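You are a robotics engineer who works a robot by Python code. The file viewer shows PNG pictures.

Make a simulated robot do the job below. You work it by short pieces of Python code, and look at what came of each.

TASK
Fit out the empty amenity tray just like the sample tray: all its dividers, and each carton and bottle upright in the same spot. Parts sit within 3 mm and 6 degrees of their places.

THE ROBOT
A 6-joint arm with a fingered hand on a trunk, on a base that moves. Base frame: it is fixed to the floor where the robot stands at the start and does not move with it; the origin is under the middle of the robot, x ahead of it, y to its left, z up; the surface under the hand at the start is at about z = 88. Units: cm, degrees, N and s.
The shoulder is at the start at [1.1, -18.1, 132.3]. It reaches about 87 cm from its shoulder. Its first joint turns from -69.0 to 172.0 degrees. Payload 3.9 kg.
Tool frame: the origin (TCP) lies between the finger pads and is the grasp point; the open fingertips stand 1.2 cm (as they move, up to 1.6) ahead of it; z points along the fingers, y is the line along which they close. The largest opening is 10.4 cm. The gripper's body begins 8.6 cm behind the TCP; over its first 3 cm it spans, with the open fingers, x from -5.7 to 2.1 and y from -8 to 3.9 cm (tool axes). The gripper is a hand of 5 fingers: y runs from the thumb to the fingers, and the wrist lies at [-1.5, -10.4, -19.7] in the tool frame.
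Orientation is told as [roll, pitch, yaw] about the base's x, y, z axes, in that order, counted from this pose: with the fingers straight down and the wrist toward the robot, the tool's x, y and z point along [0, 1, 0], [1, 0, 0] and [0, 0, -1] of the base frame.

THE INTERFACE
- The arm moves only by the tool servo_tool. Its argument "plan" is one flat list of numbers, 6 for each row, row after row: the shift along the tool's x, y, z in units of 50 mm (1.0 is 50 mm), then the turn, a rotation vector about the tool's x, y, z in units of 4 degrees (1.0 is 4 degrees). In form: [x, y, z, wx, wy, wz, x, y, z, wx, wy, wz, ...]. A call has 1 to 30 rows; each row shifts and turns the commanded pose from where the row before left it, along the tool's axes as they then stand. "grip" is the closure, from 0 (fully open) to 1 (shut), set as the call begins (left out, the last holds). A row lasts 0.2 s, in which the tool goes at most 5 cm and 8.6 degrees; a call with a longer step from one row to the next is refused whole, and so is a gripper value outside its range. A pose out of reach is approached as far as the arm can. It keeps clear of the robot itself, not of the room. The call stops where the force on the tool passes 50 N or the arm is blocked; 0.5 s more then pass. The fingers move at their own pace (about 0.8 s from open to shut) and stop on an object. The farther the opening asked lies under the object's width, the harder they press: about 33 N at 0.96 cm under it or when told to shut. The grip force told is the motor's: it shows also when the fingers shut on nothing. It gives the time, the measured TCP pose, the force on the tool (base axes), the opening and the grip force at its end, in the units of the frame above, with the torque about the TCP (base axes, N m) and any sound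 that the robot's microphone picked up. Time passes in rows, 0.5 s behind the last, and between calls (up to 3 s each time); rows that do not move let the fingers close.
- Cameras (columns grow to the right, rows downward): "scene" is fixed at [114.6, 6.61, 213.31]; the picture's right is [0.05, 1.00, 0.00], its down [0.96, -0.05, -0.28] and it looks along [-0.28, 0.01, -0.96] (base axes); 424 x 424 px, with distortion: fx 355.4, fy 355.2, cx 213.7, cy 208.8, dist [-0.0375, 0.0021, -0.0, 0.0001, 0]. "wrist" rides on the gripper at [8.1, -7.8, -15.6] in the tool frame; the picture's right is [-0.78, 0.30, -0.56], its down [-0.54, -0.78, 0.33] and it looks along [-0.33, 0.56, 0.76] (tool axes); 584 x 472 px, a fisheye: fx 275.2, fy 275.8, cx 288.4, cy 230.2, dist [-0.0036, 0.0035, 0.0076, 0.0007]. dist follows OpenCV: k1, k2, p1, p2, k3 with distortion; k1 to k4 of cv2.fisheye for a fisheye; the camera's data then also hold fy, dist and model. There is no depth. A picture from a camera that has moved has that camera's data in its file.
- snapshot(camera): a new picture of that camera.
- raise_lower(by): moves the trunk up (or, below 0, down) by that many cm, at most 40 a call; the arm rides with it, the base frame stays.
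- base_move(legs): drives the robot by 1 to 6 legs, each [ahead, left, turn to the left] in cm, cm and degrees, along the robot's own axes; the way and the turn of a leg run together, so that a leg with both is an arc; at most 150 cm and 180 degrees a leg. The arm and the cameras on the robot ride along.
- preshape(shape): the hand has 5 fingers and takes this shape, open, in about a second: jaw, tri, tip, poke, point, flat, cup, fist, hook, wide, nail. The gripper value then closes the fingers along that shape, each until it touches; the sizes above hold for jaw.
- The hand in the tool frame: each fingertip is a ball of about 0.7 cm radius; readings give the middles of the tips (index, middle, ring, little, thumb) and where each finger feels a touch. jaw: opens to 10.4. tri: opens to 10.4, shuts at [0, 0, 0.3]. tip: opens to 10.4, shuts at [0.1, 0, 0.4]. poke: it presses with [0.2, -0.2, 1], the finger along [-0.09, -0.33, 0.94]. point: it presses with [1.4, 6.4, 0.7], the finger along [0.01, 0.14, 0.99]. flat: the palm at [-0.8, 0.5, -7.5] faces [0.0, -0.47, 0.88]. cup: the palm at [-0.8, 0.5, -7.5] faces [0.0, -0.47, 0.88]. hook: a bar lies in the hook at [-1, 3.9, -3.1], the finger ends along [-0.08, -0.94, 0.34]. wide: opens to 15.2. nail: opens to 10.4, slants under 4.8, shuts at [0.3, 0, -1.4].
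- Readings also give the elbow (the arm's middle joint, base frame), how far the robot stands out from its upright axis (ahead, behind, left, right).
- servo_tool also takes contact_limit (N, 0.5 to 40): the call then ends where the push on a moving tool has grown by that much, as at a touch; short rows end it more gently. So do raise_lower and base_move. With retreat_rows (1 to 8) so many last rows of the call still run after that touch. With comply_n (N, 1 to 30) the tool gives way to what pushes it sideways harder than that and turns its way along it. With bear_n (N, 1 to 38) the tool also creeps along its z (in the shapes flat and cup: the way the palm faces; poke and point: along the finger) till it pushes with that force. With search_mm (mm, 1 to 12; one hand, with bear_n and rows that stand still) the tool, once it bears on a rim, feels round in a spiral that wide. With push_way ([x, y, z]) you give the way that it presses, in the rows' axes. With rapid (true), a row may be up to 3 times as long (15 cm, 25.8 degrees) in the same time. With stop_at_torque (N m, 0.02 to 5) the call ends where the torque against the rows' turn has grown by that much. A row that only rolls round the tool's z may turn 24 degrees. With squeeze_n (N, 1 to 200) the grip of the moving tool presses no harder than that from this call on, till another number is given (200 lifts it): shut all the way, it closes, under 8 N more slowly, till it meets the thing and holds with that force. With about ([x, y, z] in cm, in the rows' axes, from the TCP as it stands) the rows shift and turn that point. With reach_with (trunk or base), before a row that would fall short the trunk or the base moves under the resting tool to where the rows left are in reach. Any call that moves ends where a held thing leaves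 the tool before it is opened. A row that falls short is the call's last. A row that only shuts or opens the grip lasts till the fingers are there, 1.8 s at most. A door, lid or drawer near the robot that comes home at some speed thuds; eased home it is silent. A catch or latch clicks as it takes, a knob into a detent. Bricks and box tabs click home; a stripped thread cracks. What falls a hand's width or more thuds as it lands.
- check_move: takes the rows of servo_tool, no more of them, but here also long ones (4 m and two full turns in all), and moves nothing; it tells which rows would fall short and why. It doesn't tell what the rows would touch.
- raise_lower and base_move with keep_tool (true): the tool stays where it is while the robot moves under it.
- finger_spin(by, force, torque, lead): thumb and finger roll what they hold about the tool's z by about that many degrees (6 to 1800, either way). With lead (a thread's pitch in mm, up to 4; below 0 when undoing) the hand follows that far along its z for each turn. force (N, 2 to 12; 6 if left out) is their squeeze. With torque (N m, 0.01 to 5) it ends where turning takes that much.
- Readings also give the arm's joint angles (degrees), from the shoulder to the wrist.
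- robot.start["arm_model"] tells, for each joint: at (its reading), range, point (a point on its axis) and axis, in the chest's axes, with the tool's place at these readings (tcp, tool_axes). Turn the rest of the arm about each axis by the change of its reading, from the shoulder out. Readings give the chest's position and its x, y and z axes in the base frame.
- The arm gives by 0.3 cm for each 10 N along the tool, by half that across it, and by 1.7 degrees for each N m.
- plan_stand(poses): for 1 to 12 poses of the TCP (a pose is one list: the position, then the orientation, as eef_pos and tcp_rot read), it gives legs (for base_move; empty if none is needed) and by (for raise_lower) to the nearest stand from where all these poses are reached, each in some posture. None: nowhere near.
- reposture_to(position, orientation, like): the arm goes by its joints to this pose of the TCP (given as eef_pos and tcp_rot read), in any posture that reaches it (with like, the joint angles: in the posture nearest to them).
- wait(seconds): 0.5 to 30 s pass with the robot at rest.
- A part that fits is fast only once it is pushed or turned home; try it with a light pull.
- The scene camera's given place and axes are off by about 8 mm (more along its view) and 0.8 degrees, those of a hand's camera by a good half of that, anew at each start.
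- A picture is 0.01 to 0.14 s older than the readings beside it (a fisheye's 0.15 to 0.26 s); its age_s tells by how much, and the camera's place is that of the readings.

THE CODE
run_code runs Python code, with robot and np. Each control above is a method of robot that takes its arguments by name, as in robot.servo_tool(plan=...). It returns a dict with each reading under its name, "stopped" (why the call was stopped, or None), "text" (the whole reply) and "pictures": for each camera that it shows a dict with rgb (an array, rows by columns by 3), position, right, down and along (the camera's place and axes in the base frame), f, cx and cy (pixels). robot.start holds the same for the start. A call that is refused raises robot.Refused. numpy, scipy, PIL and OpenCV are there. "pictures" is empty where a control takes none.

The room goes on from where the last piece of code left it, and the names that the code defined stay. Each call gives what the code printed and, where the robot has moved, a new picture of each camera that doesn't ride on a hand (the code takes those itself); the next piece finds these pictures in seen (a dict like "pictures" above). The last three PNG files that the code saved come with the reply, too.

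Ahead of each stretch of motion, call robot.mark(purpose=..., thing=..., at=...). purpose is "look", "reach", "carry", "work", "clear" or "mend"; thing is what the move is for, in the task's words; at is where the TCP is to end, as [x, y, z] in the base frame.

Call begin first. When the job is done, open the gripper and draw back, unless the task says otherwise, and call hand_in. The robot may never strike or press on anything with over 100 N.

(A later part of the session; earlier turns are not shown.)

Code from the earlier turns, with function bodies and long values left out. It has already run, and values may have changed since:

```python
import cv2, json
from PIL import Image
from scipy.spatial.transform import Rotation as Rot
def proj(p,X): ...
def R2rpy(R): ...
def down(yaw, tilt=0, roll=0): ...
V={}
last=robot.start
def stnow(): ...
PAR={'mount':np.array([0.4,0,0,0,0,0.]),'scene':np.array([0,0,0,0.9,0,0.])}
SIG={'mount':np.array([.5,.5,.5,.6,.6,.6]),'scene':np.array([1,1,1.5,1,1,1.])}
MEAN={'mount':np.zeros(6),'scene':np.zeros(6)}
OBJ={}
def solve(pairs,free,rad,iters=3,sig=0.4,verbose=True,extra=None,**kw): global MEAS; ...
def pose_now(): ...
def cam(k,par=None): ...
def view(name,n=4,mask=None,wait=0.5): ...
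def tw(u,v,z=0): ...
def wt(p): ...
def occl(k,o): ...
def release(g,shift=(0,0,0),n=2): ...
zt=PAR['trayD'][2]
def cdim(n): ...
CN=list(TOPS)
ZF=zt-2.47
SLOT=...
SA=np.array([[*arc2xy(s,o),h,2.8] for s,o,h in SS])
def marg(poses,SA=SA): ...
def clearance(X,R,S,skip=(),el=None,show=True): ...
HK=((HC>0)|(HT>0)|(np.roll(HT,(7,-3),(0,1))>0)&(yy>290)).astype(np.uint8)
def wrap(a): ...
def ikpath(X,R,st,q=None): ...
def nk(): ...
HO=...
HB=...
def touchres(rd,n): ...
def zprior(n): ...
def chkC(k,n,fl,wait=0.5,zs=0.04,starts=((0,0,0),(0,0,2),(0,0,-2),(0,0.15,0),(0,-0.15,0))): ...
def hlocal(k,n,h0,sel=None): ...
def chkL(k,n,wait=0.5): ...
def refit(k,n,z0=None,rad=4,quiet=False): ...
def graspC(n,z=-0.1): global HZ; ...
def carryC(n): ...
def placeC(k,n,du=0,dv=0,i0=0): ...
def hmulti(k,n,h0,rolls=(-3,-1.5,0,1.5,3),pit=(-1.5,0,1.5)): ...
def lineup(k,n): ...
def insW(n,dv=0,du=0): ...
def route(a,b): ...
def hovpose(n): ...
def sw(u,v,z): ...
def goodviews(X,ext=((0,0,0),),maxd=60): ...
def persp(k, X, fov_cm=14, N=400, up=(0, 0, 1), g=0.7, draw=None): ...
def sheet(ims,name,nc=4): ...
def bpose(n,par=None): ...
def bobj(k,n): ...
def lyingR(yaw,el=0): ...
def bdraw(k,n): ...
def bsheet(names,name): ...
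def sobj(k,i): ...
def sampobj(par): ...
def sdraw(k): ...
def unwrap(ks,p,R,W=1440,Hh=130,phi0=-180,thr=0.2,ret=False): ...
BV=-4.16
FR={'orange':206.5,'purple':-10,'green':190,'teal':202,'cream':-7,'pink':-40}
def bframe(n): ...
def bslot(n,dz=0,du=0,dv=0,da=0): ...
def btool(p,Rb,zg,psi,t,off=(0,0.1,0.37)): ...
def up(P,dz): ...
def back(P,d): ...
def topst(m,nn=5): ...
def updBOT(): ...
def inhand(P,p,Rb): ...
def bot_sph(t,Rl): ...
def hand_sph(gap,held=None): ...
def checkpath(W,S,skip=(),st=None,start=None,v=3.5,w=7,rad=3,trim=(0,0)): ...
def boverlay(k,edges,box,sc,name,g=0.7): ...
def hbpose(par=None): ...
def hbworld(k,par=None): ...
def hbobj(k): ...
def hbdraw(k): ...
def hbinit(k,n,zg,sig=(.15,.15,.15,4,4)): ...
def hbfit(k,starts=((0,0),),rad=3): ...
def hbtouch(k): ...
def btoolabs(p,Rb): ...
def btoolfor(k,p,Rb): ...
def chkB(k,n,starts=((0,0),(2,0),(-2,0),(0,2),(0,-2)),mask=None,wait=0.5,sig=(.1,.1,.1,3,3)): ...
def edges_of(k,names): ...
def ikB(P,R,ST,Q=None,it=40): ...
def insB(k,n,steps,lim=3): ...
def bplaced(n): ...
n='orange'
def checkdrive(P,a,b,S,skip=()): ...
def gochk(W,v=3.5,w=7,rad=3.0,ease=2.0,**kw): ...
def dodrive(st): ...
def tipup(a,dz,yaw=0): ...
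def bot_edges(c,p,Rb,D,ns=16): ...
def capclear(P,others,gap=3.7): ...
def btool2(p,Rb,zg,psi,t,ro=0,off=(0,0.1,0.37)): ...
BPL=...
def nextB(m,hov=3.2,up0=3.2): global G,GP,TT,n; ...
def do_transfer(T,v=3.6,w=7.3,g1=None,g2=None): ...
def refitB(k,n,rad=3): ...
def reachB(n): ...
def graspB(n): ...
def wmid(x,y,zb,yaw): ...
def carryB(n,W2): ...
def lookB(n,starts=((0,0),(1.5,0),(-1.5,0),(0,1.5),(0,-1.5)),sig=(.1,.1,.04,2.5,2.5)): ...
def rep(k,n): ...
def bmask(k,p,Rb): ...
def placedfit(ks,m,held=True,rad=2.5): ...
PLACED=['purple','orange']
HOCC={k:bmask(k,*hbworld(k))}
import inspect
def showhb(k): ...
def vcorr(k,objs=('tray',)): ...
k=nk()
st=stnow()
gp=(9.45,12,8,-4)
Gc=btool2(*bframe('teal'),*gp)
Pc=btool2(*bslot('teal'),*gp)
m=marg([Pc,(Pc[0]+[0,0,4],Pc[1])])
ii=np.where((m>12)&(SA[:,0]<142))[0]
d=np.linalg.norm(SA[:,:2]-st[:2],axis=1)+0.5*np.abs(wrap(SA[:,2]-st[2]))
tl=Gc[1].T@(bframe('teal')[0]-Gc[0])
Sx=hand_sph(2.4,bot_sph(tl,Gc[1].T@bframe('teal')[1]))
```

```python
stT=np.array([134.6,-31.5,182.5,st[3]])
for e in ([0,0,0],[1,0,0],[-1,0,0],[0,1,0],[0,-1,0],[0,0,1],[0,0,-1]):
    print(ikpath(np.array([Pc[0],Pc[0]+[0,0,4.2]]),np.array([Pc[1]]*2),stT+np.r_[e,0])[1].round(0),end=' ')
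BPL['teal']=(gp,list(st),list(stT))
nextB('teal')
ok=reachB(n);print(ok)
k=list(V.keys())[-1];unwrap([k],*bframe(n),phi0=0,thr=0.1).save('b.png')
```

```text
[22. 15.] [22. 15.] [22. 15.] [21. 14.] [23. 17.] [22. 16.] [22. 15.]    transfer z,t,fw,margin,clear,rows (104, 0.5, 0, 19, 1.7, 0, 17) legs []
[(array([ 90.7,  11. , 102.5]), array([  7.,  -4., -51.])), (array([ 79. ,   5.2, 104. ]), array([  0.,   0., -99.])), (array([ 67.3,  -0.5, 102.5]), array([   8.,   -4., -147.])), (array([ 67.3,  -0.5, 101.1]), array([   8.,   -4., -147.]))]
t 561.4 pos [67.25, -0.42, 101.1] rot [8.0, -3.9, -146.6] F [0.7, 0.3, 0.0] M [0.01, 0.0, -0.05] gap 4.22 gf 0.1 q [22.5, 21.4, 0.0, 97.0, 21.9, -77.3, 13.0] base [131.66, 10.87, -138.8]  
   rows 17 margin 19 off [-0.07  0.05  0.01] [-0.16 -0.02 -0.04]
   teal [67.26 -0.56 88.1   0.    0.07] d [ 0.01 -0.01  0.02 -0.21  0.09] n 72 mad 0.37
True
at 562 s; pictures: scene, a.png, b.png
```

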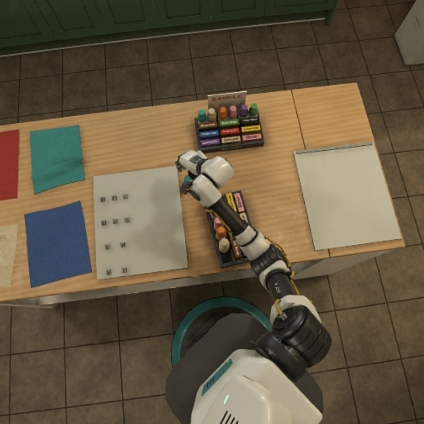

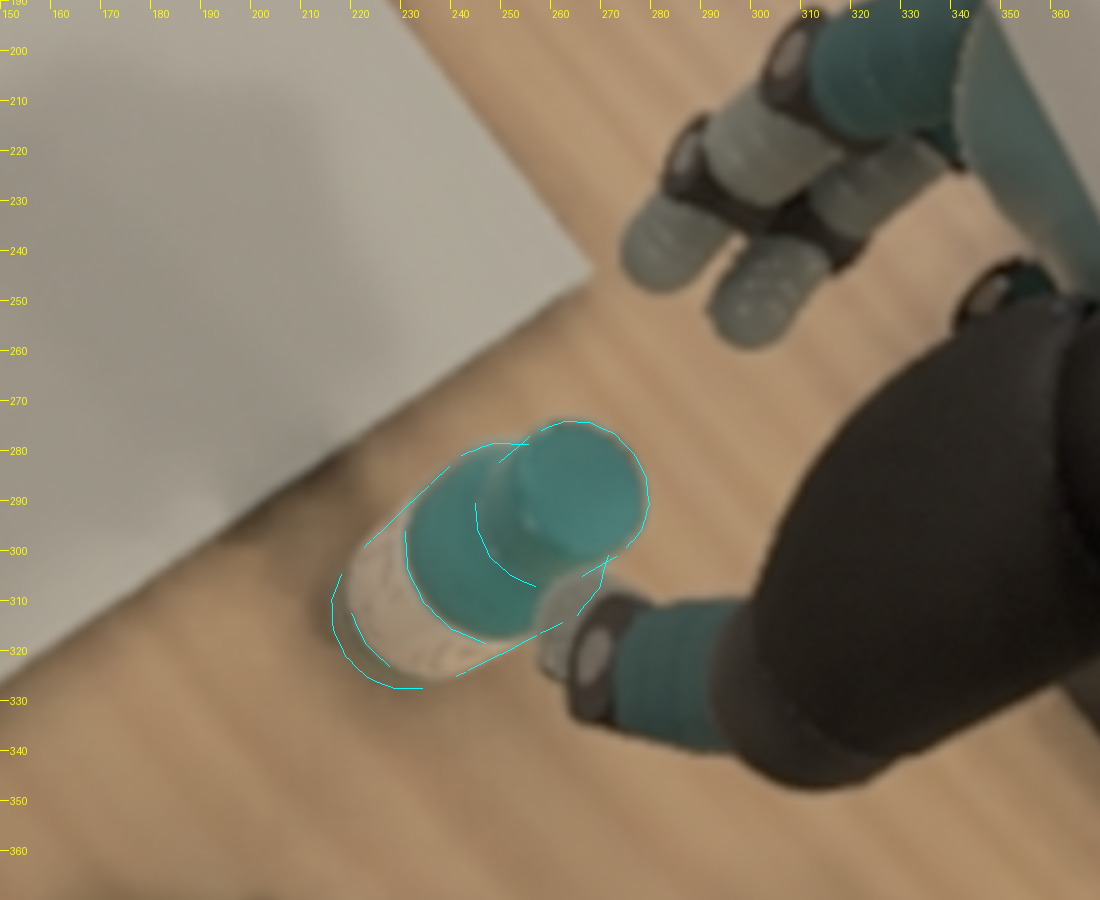

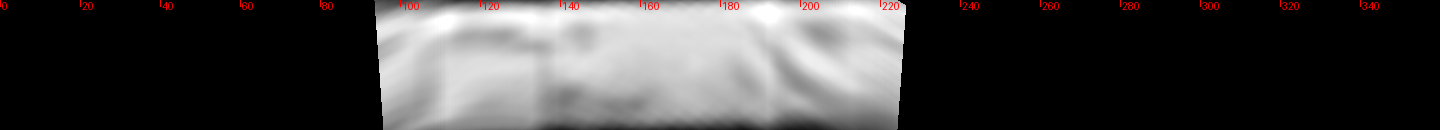

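```python
pt=bpose('teal')[0];c_=[]
for kk in V:
    if not kk.startswith('w'): continue
    d=cam(kk)['position']-pt;az=wrap(np.degrees(np.arctan2(d[1],d[0]))-FR['teal']);el_=np.degrees(np.arctan2(d[2]-4,np.hypot(d[0],d[1])));D=np.linalg.norm(d)
    uv=proj(cam(kk),(pt+[0,0,4])[None])[0]
    if abs(az)<75 and 5<uv[0]<579 and 5<uv[1]<467 and not V[kk]['mask'][int(uv[1]),int(uv[0])]: c_.append((round(D/np.cos(np.radians(el_))**.5),kk,round(az),round(el_),round(D)))
c_.sort();print(c_[:10])
ims=[unwrap([x[1]],*bframe(n),phi0=-180,thr=0.1) for x in c_[:6]]
S_=Image.new('RGB',(1440,135*len(ims)))
for i,x in enumerate(ims): S_.paste(x,(0,135*i))
S_.save('b.png')
```

```text
[(52, 'w143', 20, 75, 27), (52, 'w144', 20, 75, 27), (58, 'w0', 20, 39, 51), (61, 'w1', 31, 46, 51), (63, 'w142', 18, 77, 30), (63, 'w3', -55, 43, 53), (104, 'w5', -64, 21, 101)]
at 562 s; pictures: b.png
```

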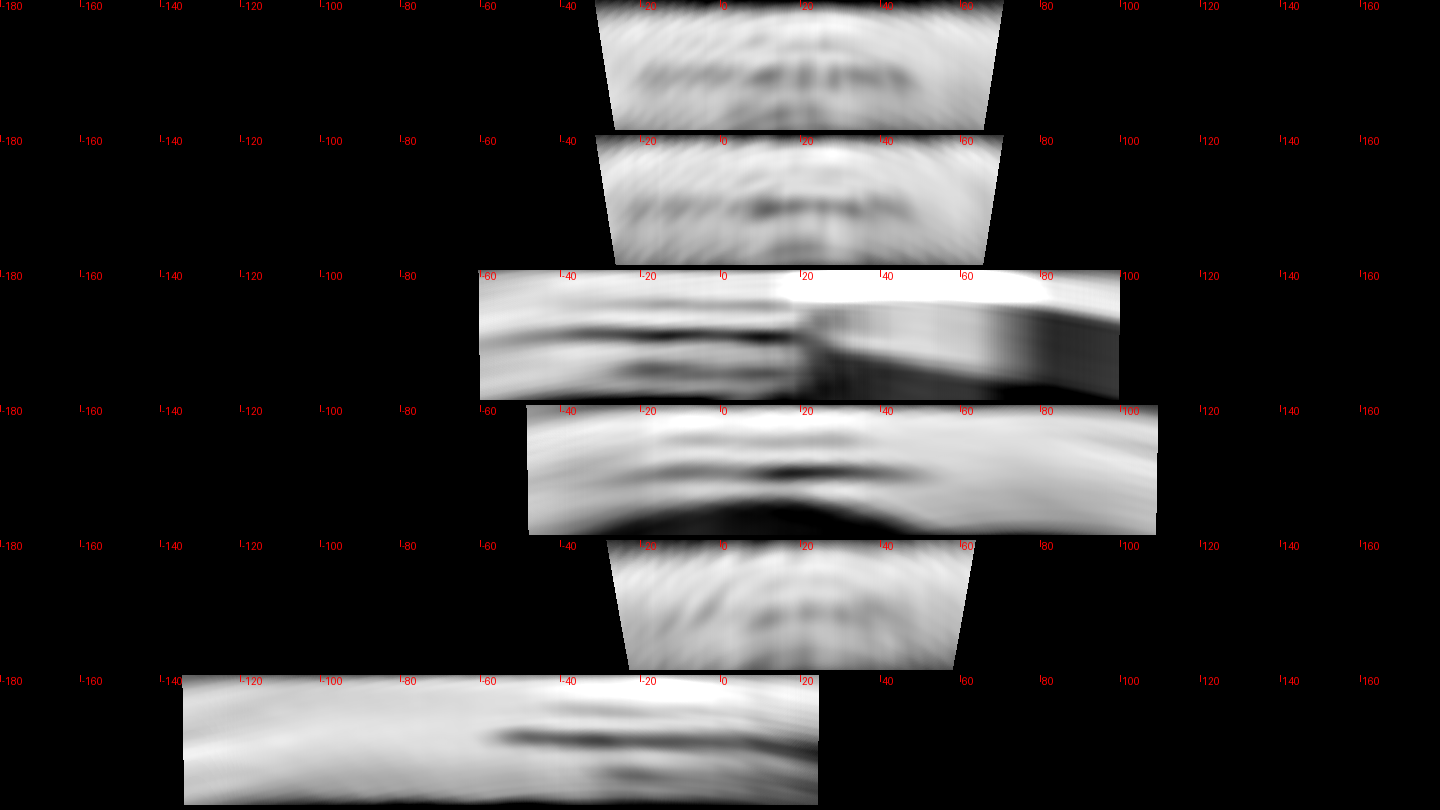

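```python
Gc=btool2(*bframe(n),*BPL[n][0]);cl=clearance(Gc[0][None],Gc[1][None],hand_sph(4.3),('b_teal',))
if cl>0.8: graspB(n)
P0=pose_now();Sh=hand_sph(2.4,bot_sph(*hbpose()));y0=FR['teal'];a=stnow();pb=bpose(n)[0]
W1=[(P0[0]+[0,0,2.0],P0[1]),wmid(pb[0],pb[1]-1.5,93,y0-12)]
checkpath(W1,Sh,('b_teal',),trim=(1,0))
Pe=checkdrive(W1[-1],a,stT,Sh,('b_teal',));print(Pe[0],R2rpy(Pe[1]))
yl=y0-12+wrap(stT[2]-a[2]);y1=PAR['tray'][2]+90
W2=[wmid(86,-0.5,93,(yl+y1)/2),btoolabs(*bslot(n,dz=93-ZF,du=0.9,dv=-4.8)),btoolabs(*bslot(n,dz=92.8-ZF,du=0.6,dv=-0.35))]
checkpath(W2,Sh,('b_teal',),st=stT,start=Pe)
```

```text
clear [(3.5, 'b_green', 0, 11), (6.6, 'tray', 0, 9), (6.9, 'b_purple', 0, 11)]
t 563.7 pos [67.39, -0.4, 97.94] rot [8.2, -3.8, -146.6] F [-0.3, 0.3, 0.0] M [0.01, 0.01, 0.02] gap 4.22 gf 0.0 q [20.2, 20.2, 0.0, 94.2, 20.9, -72.6, 11.8] base [131.66, 10.87, -138.8]  
   rows 5 margin 30 off [0.05 0.05 0.03] [-0.07 -0.3  -0.03]
   teal [67.21 -0.6  88.1  -0.04 -0.02] d [-0.05 -0.04  0.   -0.04 -0.09] n 90 mad 0.41
axis point in tool [-0.01  0.19  0.41]
t 565.9 pos [67.36, -0.3, 97.98] rot [8.0, -3.7, -146.6] F [-0.2, 0.3, 0.5] M [0.01, -0.04, 0.02] gap 1.43 gf 12.0 q [20.2, 20.2, 0.0, 94.1, 20.9, -72.4, 11.7] base [131.66, 10.87, -138.8]  
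   tips [[1.02, 1.24, 0.42], [-0.85, 1.36, 0.35], [-2.42, -0.65, -6.01], [-3.58, -0.71, -6.64], [-0.01, -1.66, 0.29]] ['touch: [[0.74, 0.83, 0.38], [-0.71, 1.02, 0.42], -, -, [-0.03, -1.22, 0.3]]']
w155 hb [-0.12 -0.02  0.39  1.06 -0.29] n 84 mad 0.30 [457, 454, 391, 468, 314] touch [ 0.6 -0.1  1.7]
   rows 5 margin 27.0 q2max 21.0 elbow z 107.0
   clear [(2.1, 'table', 0, 28), (5.5, 'b_green', 0, 11), (5.9, 'tray', 0, 17)]
   legs [[13.0, 41.0, -39.0]] table 32.3
   clear [(3.8, 'tray', 15, 28), (4.7, 'table', 3, 25), (4.8, 'b_green', 18, 17)]
[ 76.18  -1.39 102.86] [  7.    -3.38 162.78]
   rows 11 margin 10.0 q2max 39.0 elbow z 104.0
   clear [(0.9, 'b_cream', 10, 17), (1.2, 'brown', 10, 17), (1.3, 'tray', 10, 25)]
at 566 s; pictures: scene, a.png
```

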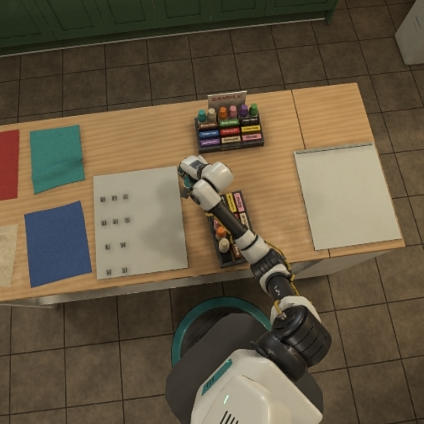

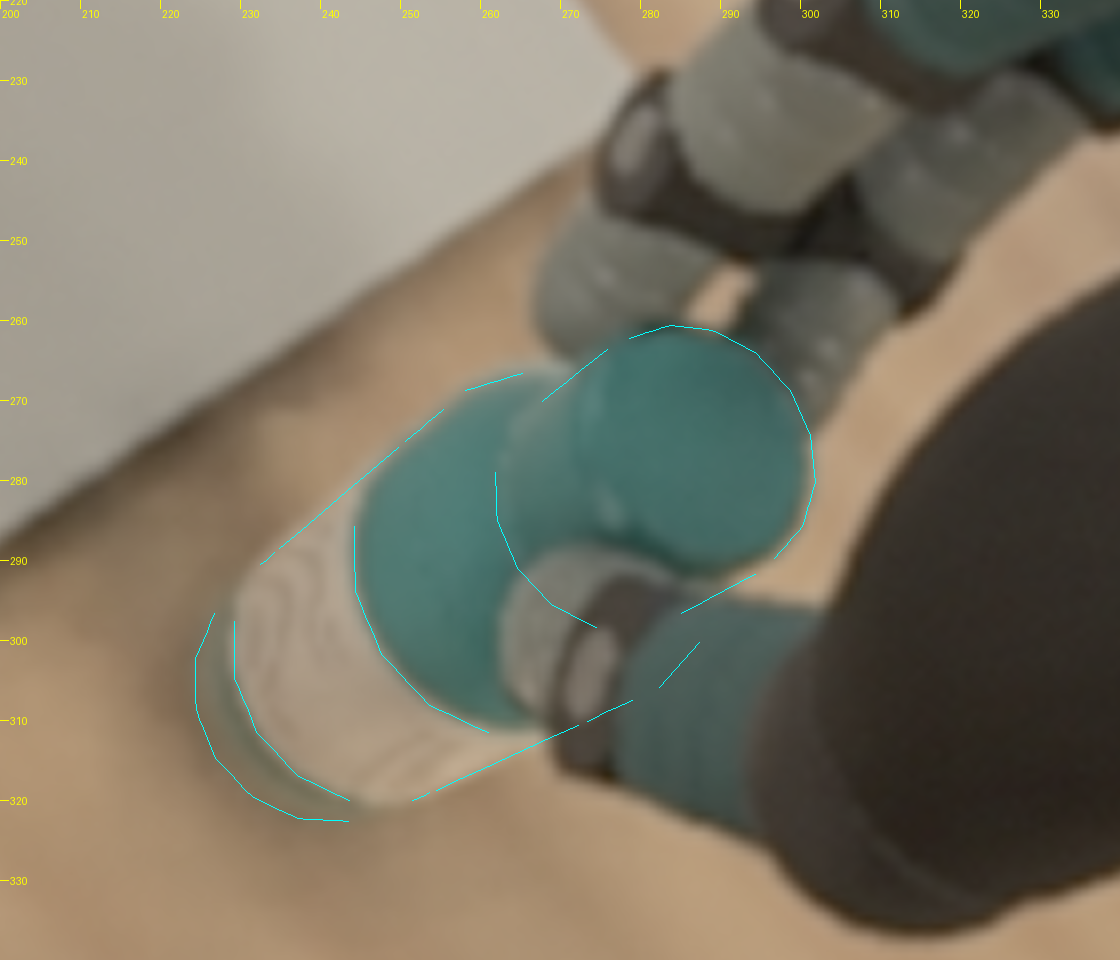

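```python
robot.mark(purpose='carry',thing='teal bottle',at=[float(x) for x in btoolabs(*bslot(n))[0]])
gochk(W1,v=3,w=7)
assert 1.2<last['finger_gap']<2.4
dodrive(stT)
W2=[wmid(86,-0.5,93,(yl+y1)/2),btoolabs(*bslot(n,dz=93-ZF,du=1.0,dv=-4.8)),btoolabs(*bslot(n,dz=92.8-ZF,du=0.8,dv=-0.35))]
cl=checkpath(W2,Sh,('b_teal',));assert cl>0.8
k,o=carryB(n,W2)
```

```text
t 567.9 pos [67.28, -2.26, 102.8] rot [6.9, -3.3, -158.7] F [-0.1, 0.1, -0.9] M [-0.03, -0.02, -0.01] gap 1.46 gf 12.0 q [26.1, 13.3, 0.0, 96.0, 5.4, -81.9, 21.6] base [131.66, 10.87, -138.8]  
   rows 5 margin 27 off [ 0.04 -0.1  -0.06] [ 0.12 -0.03 -0.18]
t 571.0 pos [76.11, -1.67, 102.94] rot [6.8, -3.7, 162.8] F [-0.3, -0.4, -0.7] M [0.04, -0.01, -0.01] gap 1.4 gf 12.0 q [25.9, 13.1, 0.0, 96.3, 5.0, -81.7, 21.5] base [134.93, -31.39, -177.6]  
   rows 11 margin 10.0 q2max 38.0 elbow z 104.0
   clear [(1.1, 'b_cream', 10, 17), (1.2, 'brown', 10, 17), (1.3, 'tray', 10, 25)]
t 573.9 pos [95.36, 11.5, 102.63] rot [7.0, -3.4, 113.1] F [0.2, 0.1, -0.8] M [0.04, -0.03, 0.0] gap 1.4 gf 12.1 q [-5.5, 38.9, 0.0, 123.9, 0.2, -100.9, 81.7] base [134.93, -31.39, -177.6]  
   rows 12 margin 11 off [ 0.24  0.12 -0.03] [0.02 0.01 0.04]
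w156 hb [-0.07 -0.02  0.38  2.5   0.07] n 89 mad 0.30 [571, 571, 310, 568, 571] touch [-0.2 -0.4  2.2]
  view [ 0.04 -0.08  0.   -0.01 -0.02 -0.04] 334 mad 0.37 F [-0.06, 0.13, -0.61]
  base [ 0.74 -0.45 92.87] top [  1.    -0.4  103.17] tilt about u,v / yaw [-0.3  1.5  0. ]
at 574 s; pictures: scene, a.png
```

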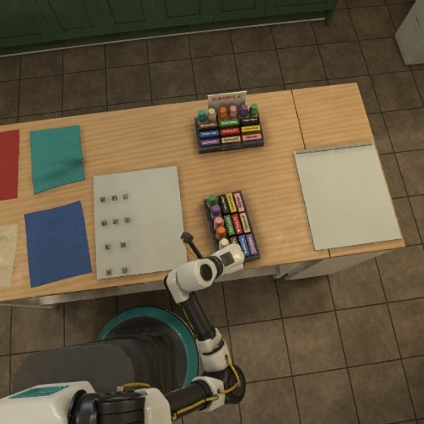

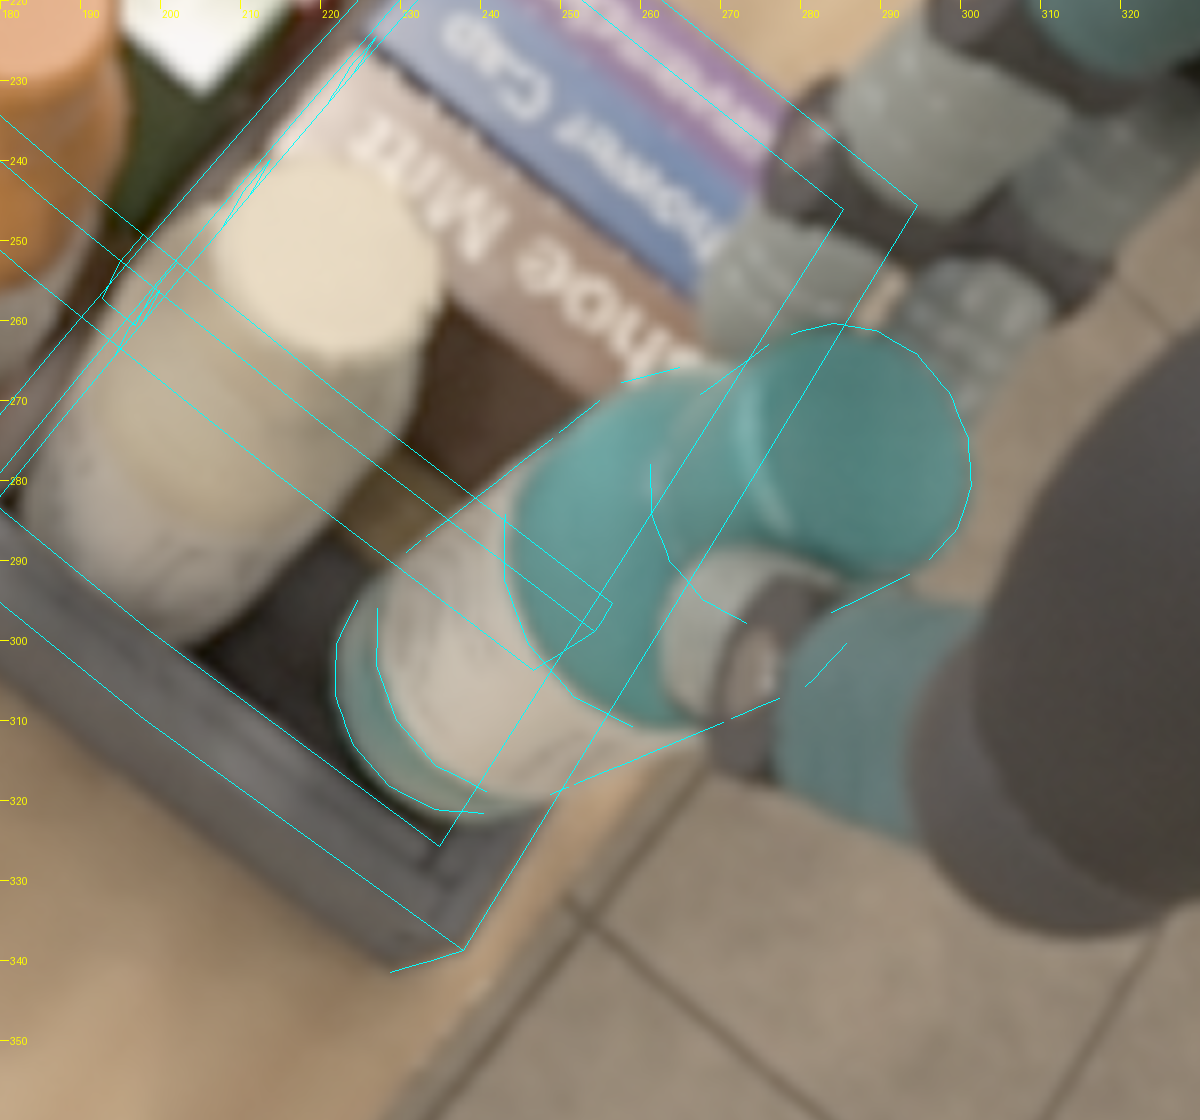

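```python
HOCC[k]=bmask(k,*hbworld(k))
for m in ('cream','orange','pink'):
    try: placedfit([k],m,rad=2)
    except Exception as e: print(m,e)
updBOT()
r=insB(k,n,[(0.15,-0.1,zt+0.7),(0.0,0,zt+0.4)],lim=2.5);print(r['stopped'])
k,o=lookB(n)
```

```text
cream [-0.07 -0.14 89.06] tilt [-0.  -0.1] n 36 mad 0.33
   orange [-0.08 -0.04 89.05] tilt [0. 0.] n 42 mad 0.28
   pink [ 0.14  0.   89.06] tilt [-0.1 -0.1] n 41 mad 0.19
t 576.0 pos [94.24, 11.49, 101.74] rot [5.3, -3.4, 113.3] F [-0.2, 0.7, -1.1] M [-0.01, -0.03, 0.02] gap 1.33 gf 12.0 q [-1.4, 34.0, 0.0, 119.3, -3.7, -100.8, 75.8] base [134.93, -31.39, -177.6]  
   margin 14 off [-0.01 -0.18 -0.01]
None
w157 hb [-0.02 -0.04  0.37  1.38 -0.51] n 94 mad 0.30 [619, 618, 620, 620, 619] touch [ 0.4 -0.   2.1]
  view [ 0.08 -0.04  0.01  0.02 -0.05 -0.1 ] 344 mad 0.41 F [0.22, -0.16, -0.73]
  base [ 0.14  0.04 91.9 ] top [ -0.12  -0.06 102.2 ] tilt about u,v / yaw [ 0.6 -1.4  0. ]
at 577 s; pictures: scene, a.png
```

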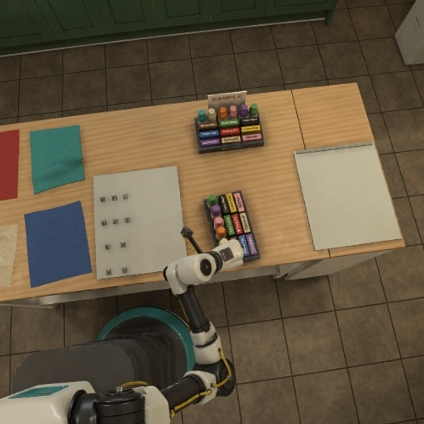

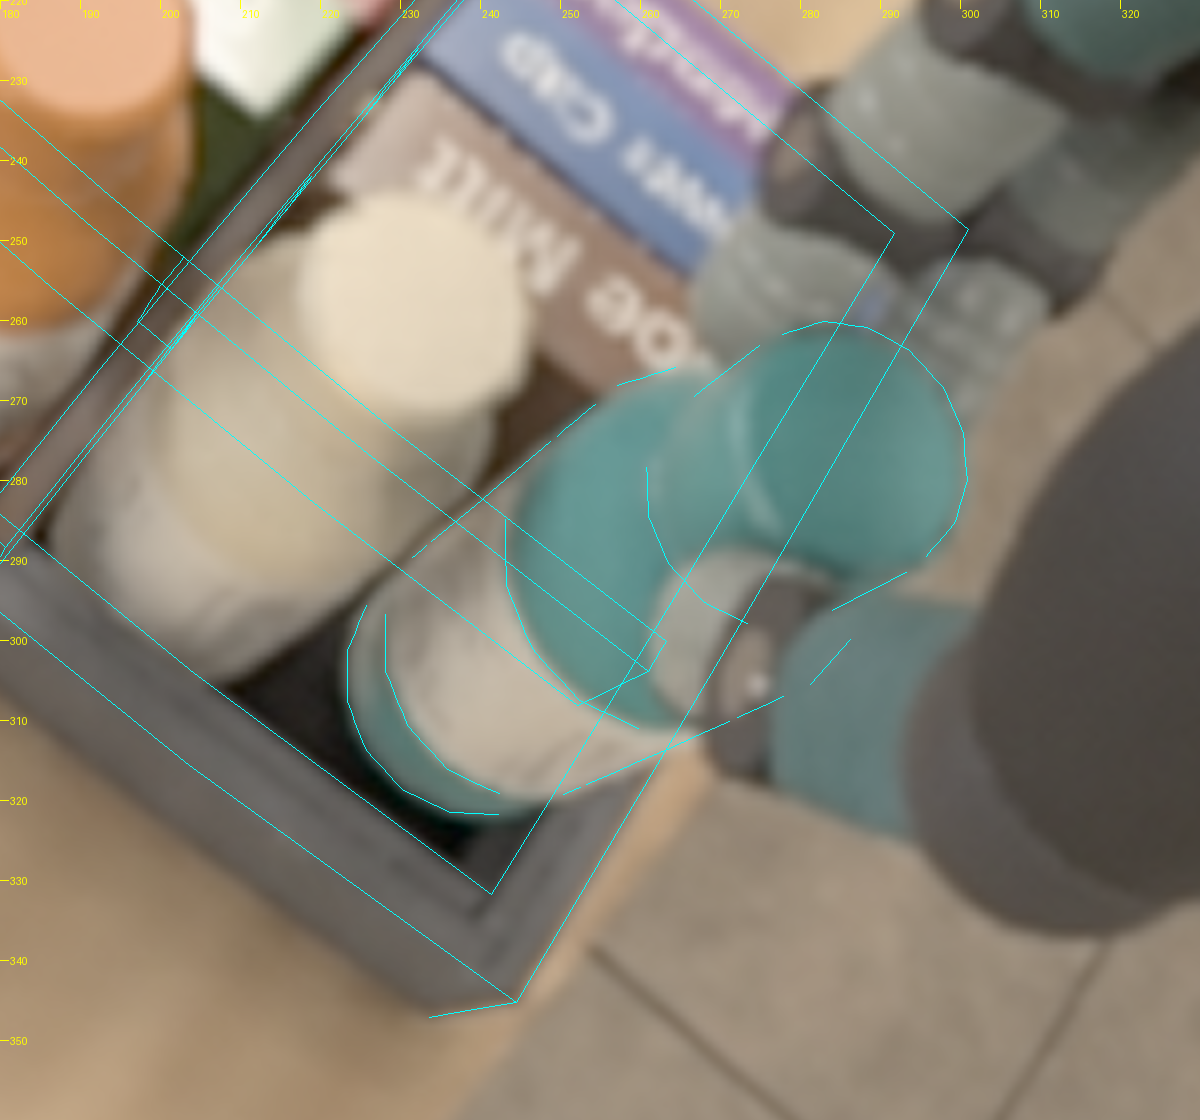

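```python
r=insB(k,n,[(-0.07,0,zt+0.25),(-0.07,0,zt+0.05),(-0.07,0,zt-0.15),(-0.05,0,zt-0.5),(-0.03,0,zt-1.2),(-0.02,0,ZF+0.6),(-0.02,0,ZF+0.12),(-0.02,0,ZF-0.1)],lim=2.5)
print(r['stopped'])
k,o=lookB(n,sig=(.05,.05,.03,1.5,1.5))
```

```text
t 579.1 pos [94.18, 11.59, 98.8] rot [6.8, -3.0, 113.1] F [-1.2, 0.3, 0.2] M [0.04, 0.02, 0.01] gap 1.27 gf 12.1 q [-4.5, 33.2, 0.0, 116.9, -4.4, -94.8, 78.5] base [134.93, -31.39, -177.6] STOP stopped in row 8: the force on the tool changed by as much as was asked; the commanded pose now lies on the row's line, as far along as the tool got
   margin 16 off [-0.06 -0.07  0.04]
stopped in row 8: the force on the tool changed by as much as was asked; the commanded pose now lies on the row's line, as far along as the tool got
w158 hb [-0.02 -0.05  0.37  1.21 -0.76] n 82 mad 0.27 [498, 494, 504, 498, 499] touch [-0.1  0.2  1.9]
  view [ 0.08 -0.06  0.07 -0.01  0.02  0.05] 391 mad 0.53 F [0.12, -0.33, -0.3]
  base [-0.05 -0.02 89.09] top [-0.07 -0.04 99.39] tilt about u,v / yaw [ 0.1 -0.1  0.1]
at 580 s; pictures: scene, a.png
```

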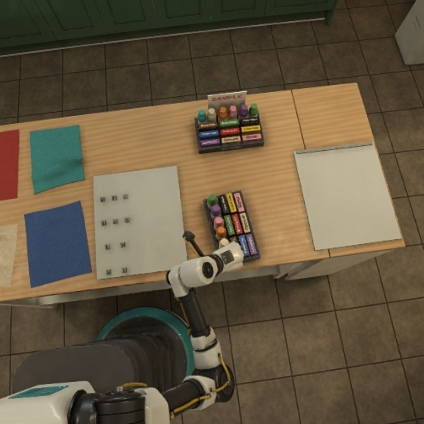

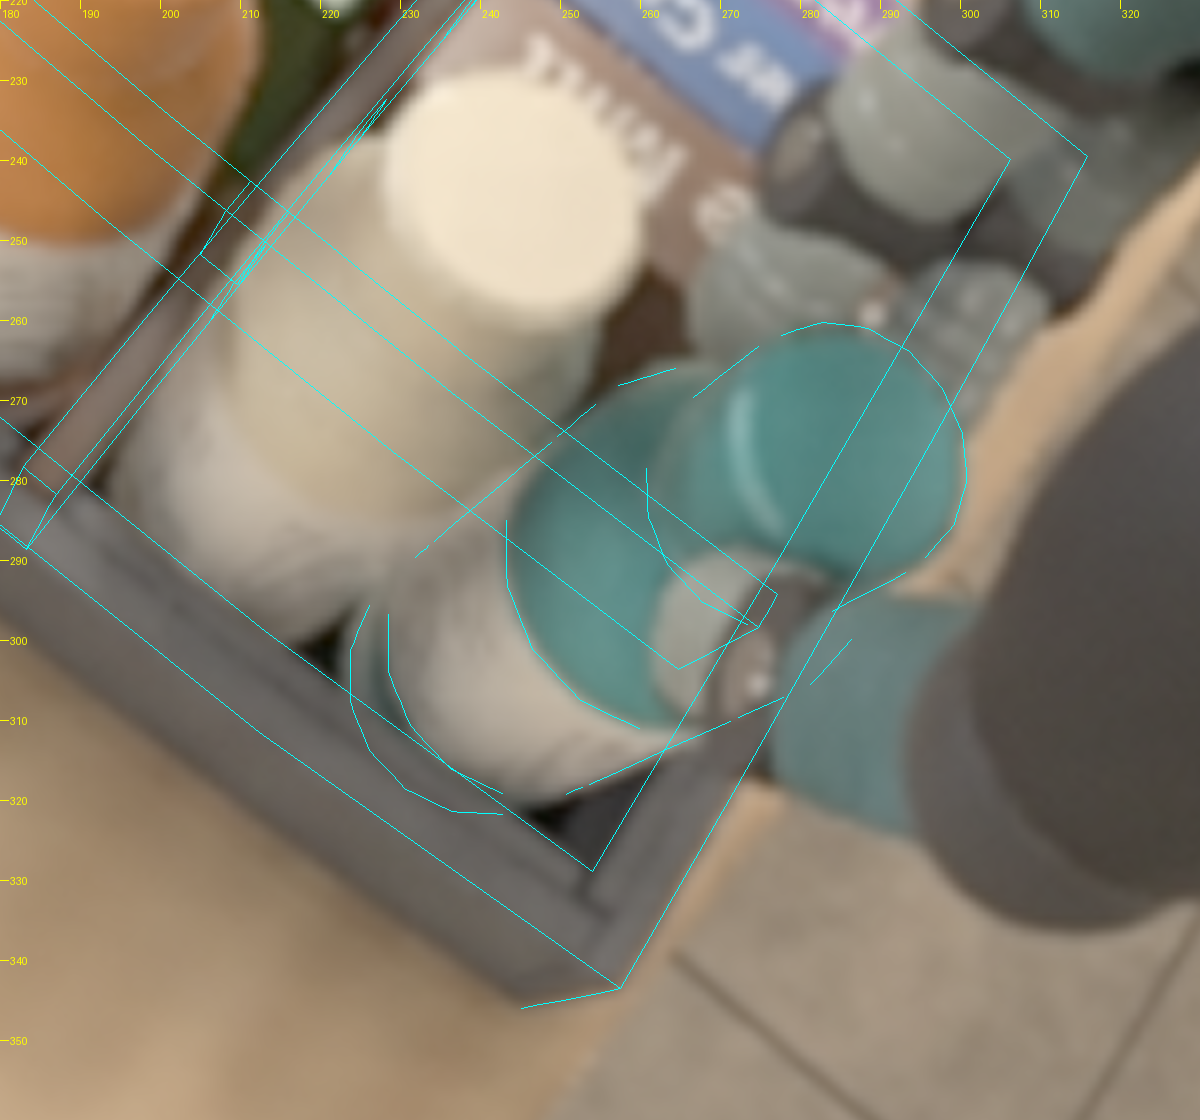

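```python
robot.mark(purpose='clear',thing='teal bottle',at=[float(x) for x in pose_now()[0]+[0,0,4]])
release(0.62);bplaced(n);PLACED.append(n)
k=nk();view(k,mask=HO);vcorr(k)
for m in ('teal','cream','orange','pink','purple','green'):
    try: placedfit([k],m,rad=2)
    except Exception as e: print(m,e)
updBOT()
boverlay(k,sum([bdraw(k,m) for m in PLACED],[])+edges_of(k,['tray']),(20,60,340,360),3.5,'a.png',g=0.7) if False else None
boverlay(k,sum([bdraw(k,m) for m in PLACED],[])+edges_of(k,['tray']),(30,70,340,360),4,'a.png',g=0.7)
```

```text
t 581.3 pos [94.19, 11.61, 98.76] rot [6.8, -3.0, 113.1] F [0.3, 0.2, 0.2] M [0.0, 0.02, 0.0] gap 3.89 gf 0.1 q [-4.6, 33.2, 0.0, 116.9, -4.4, -94.7, 78.5] base [134.93, -31.39, -177.6]  
   touch None
  view [ 0.02 -0.03 -0.01 -0.11  0.01  0.06] 385 mad 0.47
   teal [-0.11  0.03 89.03] tilt [ 0.2 -0.2] n 42 mad 0.49
   cream [-0.15 -0.07 89.04] tilt [0.2 0.2] n 44 mad 0.27
   orange [-0.12 -0.04 89.05] tilt [0.1 0.1] n 45 mad 0.28
   pink [ 0.12  0.   89.05] tilt [-0.1  0.1] n 42 mad 0.21
   purple [ 0.08  0.04 89.04] tilt [-0.3  0.3] n 48 mad 0.35
   green [-0.15 -0.16 89.03] tilt [-0.2  0.2] n 51 mad 0.47
at 582 s; pictures: scene, a.png
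```

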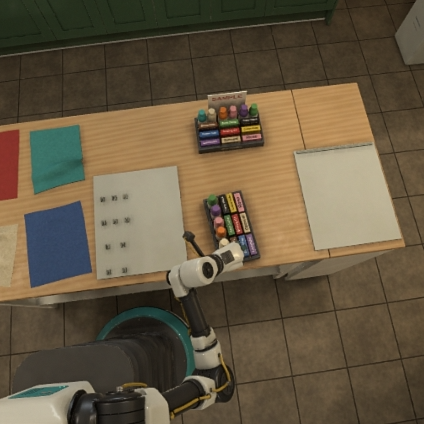

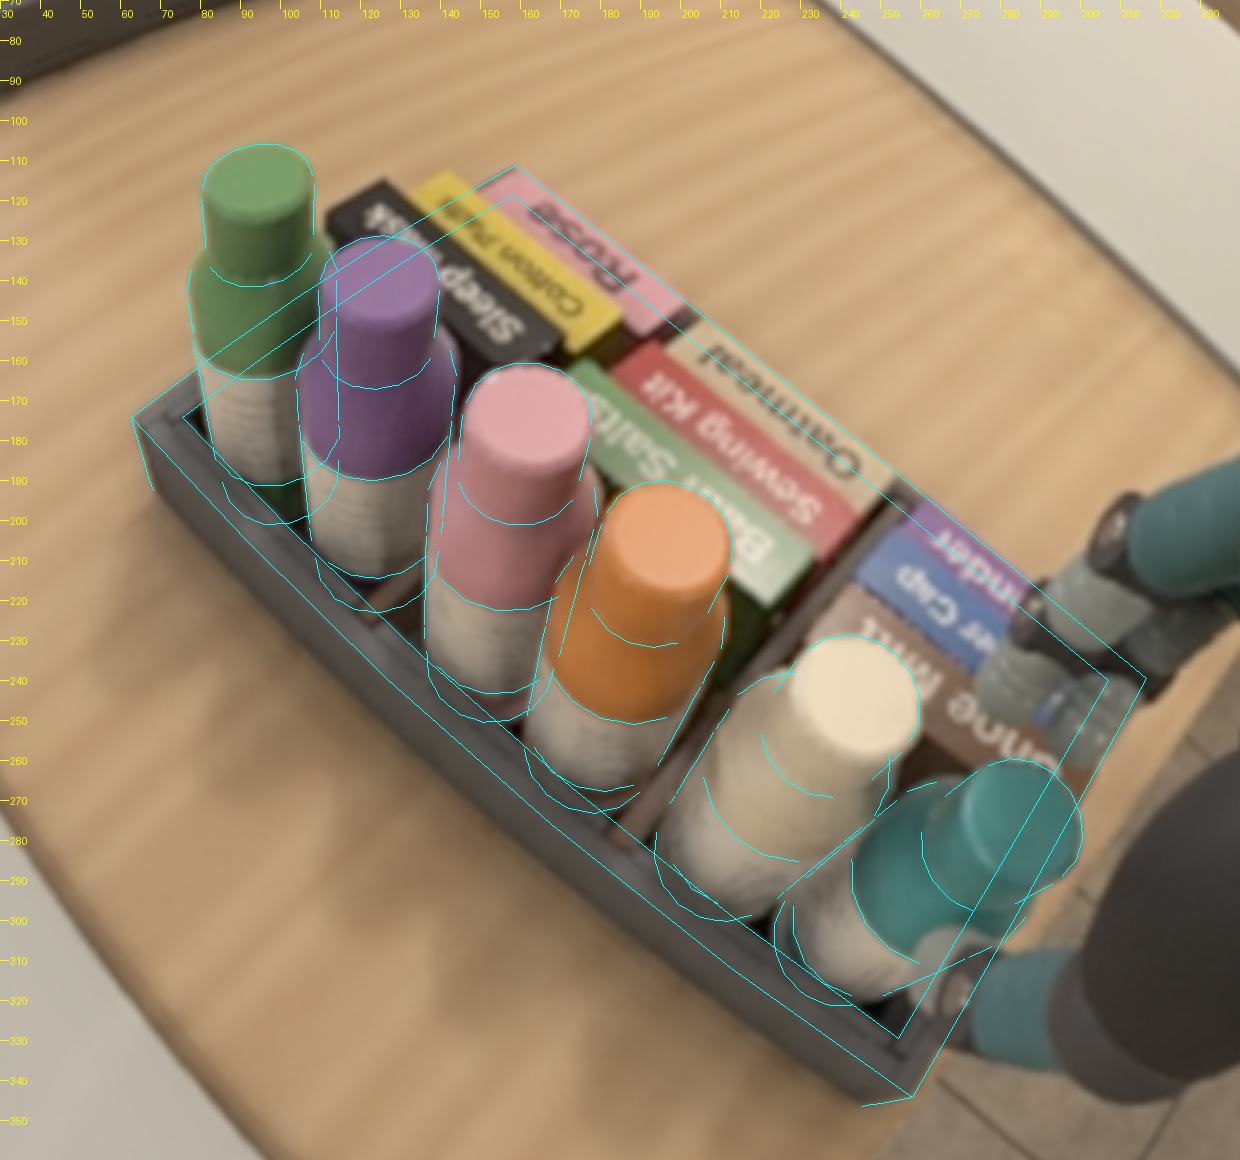

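```python
P0=pose_now();st=stnow();ctr=tw(0,0,0)+[0,0,94]
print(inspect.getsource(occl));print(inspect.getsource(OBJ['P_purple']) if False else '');print({m:PAR['P_'+m].round(2).tolist() for m in CN})
res=[]
for x in (84,88,92,96):
  for y in (-10,-4,2,8,14):
    for z in (108,112,116):
      for yaw in (115,130,145):
        for t in (10,25):
          Rr=down(yaw,t,0);p=np.array([x,y,z],float)
          mg=ikpath(p[None],Rr[None],st)[1].min()
          if mg<12: continue
          cp=p+Rr@[8.1,-7.8,-15.6];al=Rr@[-0.33,0.56,0.76];d=ctr-cp;ang=np.degrees(np.arccos(al@d/np.linalg.norm(d)))
          res.append((round(np.linalg.norm(p-P0[0]),1),x,y,z,yaw,t,int(mg),int(ang),wt(cp).round(0).tolist()))
res.sort();print(len(res))
for r_ in res[:40]: print(r_)
```

```text
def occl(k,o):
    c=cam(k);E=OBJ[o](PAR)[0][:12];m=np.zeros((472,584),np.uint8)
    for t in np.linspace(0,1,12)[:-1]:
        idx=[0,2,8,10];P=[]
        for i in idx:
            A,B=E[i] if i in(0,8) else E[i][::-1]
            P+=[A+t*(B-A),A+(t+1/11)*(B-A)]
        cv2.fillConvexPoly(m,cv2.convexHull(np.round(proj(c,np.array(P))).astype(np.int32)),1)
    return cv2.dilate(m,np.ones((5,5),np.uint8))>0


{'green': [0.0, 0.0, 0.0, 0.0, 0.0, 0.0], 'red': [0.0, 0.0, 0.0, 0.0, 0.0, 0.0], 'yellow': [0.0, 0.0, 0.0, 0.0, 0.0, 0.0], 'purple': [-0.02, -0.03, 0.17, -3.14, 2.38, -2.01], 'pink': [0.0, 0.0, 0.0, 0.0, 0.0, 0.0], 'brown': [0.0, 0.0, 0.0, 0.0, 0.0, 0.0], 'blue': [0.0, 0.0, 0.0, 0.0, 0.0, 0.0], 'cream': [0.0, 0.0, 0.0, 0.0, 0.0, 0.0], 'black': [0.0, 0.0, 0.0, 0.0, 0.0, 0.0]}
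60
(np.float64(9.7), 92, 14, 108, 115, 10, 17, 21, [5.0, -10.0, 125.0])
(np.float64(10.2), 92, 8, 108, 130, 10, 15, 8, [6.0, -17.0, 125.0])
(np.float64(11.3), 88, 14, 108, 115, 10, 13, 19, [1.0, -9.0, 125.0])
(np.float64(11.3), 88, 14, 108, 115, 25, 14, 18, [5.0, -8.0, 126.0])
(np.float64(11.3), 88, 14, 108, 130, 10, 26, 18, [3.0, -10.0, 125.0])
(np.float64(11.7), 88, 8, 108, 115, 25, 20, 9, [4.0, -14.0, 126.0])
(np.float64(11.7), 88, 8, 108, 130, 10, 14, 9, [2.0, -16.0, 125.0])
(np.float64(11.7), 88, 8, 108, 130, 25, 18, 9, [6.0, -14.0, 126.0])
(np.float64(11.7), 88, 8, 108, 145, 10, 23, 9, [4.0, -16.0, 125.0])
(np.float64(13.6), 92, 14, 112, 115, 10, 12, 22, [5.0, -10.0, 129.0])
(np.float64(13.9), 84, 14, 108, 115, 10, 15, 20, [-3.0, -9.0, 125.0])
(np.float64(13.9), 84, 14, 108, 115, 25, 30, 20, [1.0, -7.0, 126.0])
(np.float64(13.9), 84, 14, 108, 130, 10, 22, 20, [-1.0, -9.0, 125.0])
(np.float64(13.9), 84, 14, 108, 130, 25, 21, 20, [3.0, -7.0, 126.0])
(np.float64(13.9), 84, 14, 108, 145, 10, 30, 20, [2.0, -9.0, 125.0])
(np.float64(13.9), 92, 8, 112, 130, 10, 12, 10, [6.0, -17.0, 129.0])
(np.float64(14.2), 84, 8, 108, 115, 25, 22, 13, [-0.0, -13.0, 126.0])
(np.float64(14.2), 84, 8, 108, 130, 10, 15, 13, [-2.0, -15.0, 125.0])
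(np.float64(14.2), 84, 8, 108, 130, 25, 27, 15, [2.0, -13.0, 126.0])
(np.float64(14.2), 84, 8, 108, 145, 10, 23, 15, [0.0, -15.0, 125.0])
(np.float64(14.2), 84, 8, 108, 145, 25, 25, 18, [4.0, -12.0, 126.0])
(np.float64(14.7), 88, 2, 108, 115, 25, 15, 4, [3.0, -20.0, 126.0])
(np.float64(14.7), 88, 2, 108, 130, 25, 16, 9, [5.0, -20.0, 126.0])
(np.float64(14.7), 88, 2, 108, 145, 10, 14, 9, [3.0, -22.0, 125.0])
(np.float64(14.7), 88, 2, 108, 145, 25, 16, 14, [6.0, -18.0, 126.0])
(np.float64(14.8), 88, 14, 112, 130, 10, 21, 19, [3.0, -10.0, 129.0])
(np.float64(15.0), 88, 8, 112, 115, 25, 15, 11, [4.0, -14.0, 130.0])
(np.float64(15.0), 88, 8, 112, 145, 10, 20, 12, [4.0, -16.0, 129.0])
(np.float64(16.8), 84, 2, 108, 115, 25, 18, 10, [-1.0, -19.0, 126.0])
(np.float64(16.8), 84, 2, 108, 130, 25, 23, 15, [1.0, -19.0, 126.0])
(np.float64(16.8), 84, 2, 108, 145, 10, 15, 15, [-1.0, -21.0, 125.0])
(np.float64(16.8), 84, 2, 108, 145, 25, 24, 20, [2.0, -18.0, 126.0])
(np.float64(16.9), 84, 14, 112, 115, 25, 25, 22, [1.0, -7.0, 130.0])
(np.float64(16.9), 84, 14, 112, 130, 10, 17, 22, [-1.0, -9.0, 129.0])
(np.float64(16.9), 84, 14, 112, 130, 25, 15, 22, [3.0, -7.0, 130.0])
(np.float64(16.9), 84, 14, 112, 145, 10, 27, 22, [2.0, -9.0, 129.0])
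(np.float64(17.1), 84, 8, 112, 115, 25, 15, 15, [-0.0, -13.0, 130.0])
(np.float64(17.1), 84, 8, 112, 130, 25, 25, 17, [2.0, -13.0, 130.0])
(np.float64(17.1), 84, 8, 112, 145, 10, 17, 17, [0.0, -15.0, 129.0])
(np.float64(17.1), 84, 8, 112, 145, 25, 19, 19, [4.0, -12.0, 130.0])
at 582 s; pictures: none, as the robot has not moved
```

```python
print(SLOT)
keys=[x for x in V if x.startswith('w')]
VB={}   # bottles present in each view, and whether one is held
order=['purple','orange','green','pink','cream','teal']
def pres(kk):
    i=int(kk[1:])
    return [m for m,t in zip(order,(0,0,134,141,148,159)) if i>=t]
use=['w132','w133','w134','w138','w139','w140','w141','w145','w146','w147','w148','w152','w156','w157','w158','w159']
HELDP={'w132':('green',92.04),'w133':('green',89.05),'w138':('pink',100.25),'w139':('pink',91.95),'w140':('pink',89.05),'w145':('cream',92.74),'w146':('cream',91.9),'w147':('cream',89.05),'w156':('teal',92.87),'w157':('teal',91.9),'w158':('teal',89.05)}
def boxmask(kk,m):
    L,W,H=cdim(m)(PAR);u,v=SLOT[m][:2];P=np.array([tw(u+a*L/2,v+b*W/2,0)+[0,0,z] for a in(-1,0,1) for b in(-1,1) for z in(zt,ZF+H)]);M=np.zeros((472,584),np.uint8)
    cv2.fillConvexPoly(M,cv2.convexHull(np.round(proj(cam(kk),P)).astype(np.int32)),1);return cv2.dilate(M,np.ones((3,3),np.uint8))>0
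def occfor(kk,m):
    c=wt(cam(kk)['position']);M=HK|HO;u,v=SLOT[m][:2]
    if kk in HELDP:
        b,z=HELDP[kk];M=M|cv2.dilate(bmask(kk,*bslot(b,dz=z-ZF)).astype(np.uint8),np.ones((11,11),np.uint8)).astype(bool) if (c[1]<BV+2 or z>95) else M|HB
    if c[1]<-2.3:
        for b in pres(kk): M=M|bmask(kk,*bpose(b))
    for o in CN:
        if o==m: continue
        uo,vo=SLOT[o][:2]
        inu=abs(uo-u)<1 or (c[0]-(u+uo)/2)*(uo-u)>0;inv=abs(vo-v)<1 or (c[1]-(v+vo)/2)*(vo-v)>0
        if inu and inv: M=M|boxmask(kk,o)
    return M
def cfit(m,ks,rad=2.0):
    sv={kk:V[kk].get('occ') for kk in ks}
    for kk in ks: V[kk]['occ']=occfor(kk,m)
    PAR['P_'+m][:]=0;MEAN['P_'+m]=np.zeros(6);SIG['P_'+m][:]=[.4,.4,.4,4,4,4]
    solve([(kk,'P_'+m) for kk in ks],['P_'+m],rad+1,iters=2,step=3,endm=1.5,verbose=False)
    res=solve([(kk,'P_'+m) for kk in ks],['P_'+m],1.5,iters=2,step=3,endm=1.5,verbose=False);r=np.concatenate(list(res.values()))
    for kk in ks:
        V[kk].pop('occ')
        if sv[kk] is not None: V[kk]['occ']=sv[kk]
    p=PAR['P_'+m];H=cdim(m)(PAR)[2];Ro=Rot.from_rotvec(np.radians(p[3:])).as_matrix();ce=p[:3]+Ro@[0,0,-H/2]+[0,0,H/2]
    print('%-7s top'%m,p[:3].round(2),'rot',p[3:].round(1),'centre',ce.round(2),'n',len(r),'mad %.2f'%np.median(np.abs(r)),'dims',np.round(cdim(m)(PAR),2))
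for m in CN: cfit(m,use)
```

```text
{'purple': (7.87, 4.95), 'cream': (0, 4.95), 'pink': (-7.87, 4.95), 'blue': (7.87, 2.16), 'red': (0, 2.16), 'yellow': (-7.87, 2.16), 'brown': (7.87, -0.62), 'green': (0, -0.62), 'black': (-7.87, -0.62)}
green   top [-0.01 -0.18  0.07] rot [-0.4  0.8  0.1] centre [-0.06 -0.2   0.07] n 986 mad 0.26 dims [6.91 1.97 6.64]
red     top [ 0.06 -0.15  0.12] rot [-6.3  1.1  0. ] centre [ 0.01 -0.43  0.14] n 878 mad 0.32 dims [6.91 1.97 5.25]
yellow  top [-0.07 -0.04  0.14] rot [-9.1  0.7  0.8] centre [-0.1  -0.46  0.17] n 842 mad 0.24 dims [6.91 1.97 5.25]
purple  top [-0.12 -0.02  0.27] rot [-6.9 -1.7 -0.6] centre [-0.06 -0.26  0.28] n 834 mad 0.32 dims [6.91 1.97 3.89]
pink    top [0.07 0.03 0.07] rot [-1.9  0.6 -0.2] centre [ 0.05 -0.03  0.07] n 698 mad 0.36 dims [6.91 1.97 3.89]
brown   top [-0.02 -0.17  0.07] rot [-0.3 -1.   1.1] centre [ 0.04 -0.18  0.07] n 1026 mad 0.31 dims [6.91 1.97 6.64]
blue    top [-0.15  0.08  0.11] rot [-3.  -1.4 -0.6] centre [-0.08 -0.06  0.12] n 902 mad 0.33 dims [6.91 1.97 5.25]
cream   top [-0.13 -0.01  0.06] rot [-3.6  1.5  0.2] centre [-0.18 -0.13  0.06] n 828 mad 0.48 dims [6.91 1.97 3.89]
black   top [ 0.07  0.1  -0.04] rot [-1.5 -0.  -0.3] centre [ 0.08  0.02 -0.04] n 990 mad 0.28 dims [6.91 1.97 6.64]
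at 582 s; pictures: none, as the robot has not moved
```

```python
src_=inspect.getsource(cfit).replace("[.4,.4,.4,4,4,4]","[.4,.4,.4,.15,4,4]");exec(src_)
for m in CN: cfit(m,use)
def cdraw(kk,m):
    E,N=OBJ['P_'+m](PAR);c=cam(kk)['position'];return [e for e in E]
for kk,nm in (('w152','a.png'),('w141','b.png'),('w145','c.png')):
    uv=proj(cam(kk),(tw(7.87,4.95,0)+[0,0,92.5])[None])[0].round().astype(int);print(kk,uv,wt(cam(kk)['position']).round(1))
    boverlay(kk,cdraw(kk,'purple')+cdraw(kk,'cream')+cdraw(kk,'blue')+edges_of(kk,['tray']),(uv[0]-60,uv[1]-55,uv[0]+70,uv[1]+75),8,nm,g=0.7)
```

```text
green   top [-0.01 -0.18  0.06] rot [-0.   0.7  0.1] centre [-0.06 -0.18  0.06] n 985 mad 0.25 dims [6.91 1.97 6.64]
red     top [ 0.07 -0.15  0.18] rot [-0.1  2.5 -0.3] centre [-0.05 -0.15  0.18] n 862 mad 0.31 dims [6.91 1.97 5.25]
yellow  top [-0.1  -0.08  0.04] rot [-0.1  0.3  0.8] centre [-0.11 -0.08  0.04] n 843 mad 0.30 dims [6.91 1.97 5.25]
purple  top [-0.13 -0.03  0.26] rot [-0.1 -3.  -0.4] centre [-0.03 -0.04  0.27] n 806 mad 0.30 dims [6.91 1.97 3.89]
pink    top [0.06 0.03 0.06] rot [-0.   0.9 -0.3] centre [0.03 0.03 0.06] n 690 mad 0.35 dims [6.91 1.97 3.89]
brown   top [-0.02 -0.17  0.07] rot [-0.  -0.9  1.1] centre [ 0.03 -0.17  0.07] n 1030 mad 0.32 dims [6.91 1.97 6.64]
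blue    top [-0.16  0.08  0.13] rot [-0.1 -1.5 -0.7] centre [-0.09  0.07  0.14] n 926 mad 0.36 dims [6.91 1.97 5.25]
cream   top [-0.12 -0.    0.13] rot [-0.1  2.9 -0.1] centre [-0.22 -0.    0.13] n 818 mad 0.48 dims [6.91 1.97 3.89]
black   top [ 0.08  0.09 -0.04] rot [-0.3 -0.3 -0.4] centre [ 0.1   0.08 -0.04] n 993 mad 0.30 dims [6.91 1.97 6.64]
w152 [157 343] [  7.3   6.7 115. ]
w141 [101 306] [  2.    5.5 115.5]
w145 [158 354] [  7.3   6.5 118.7]
at 582 s; pictures: a.png, b.png, c.png
```

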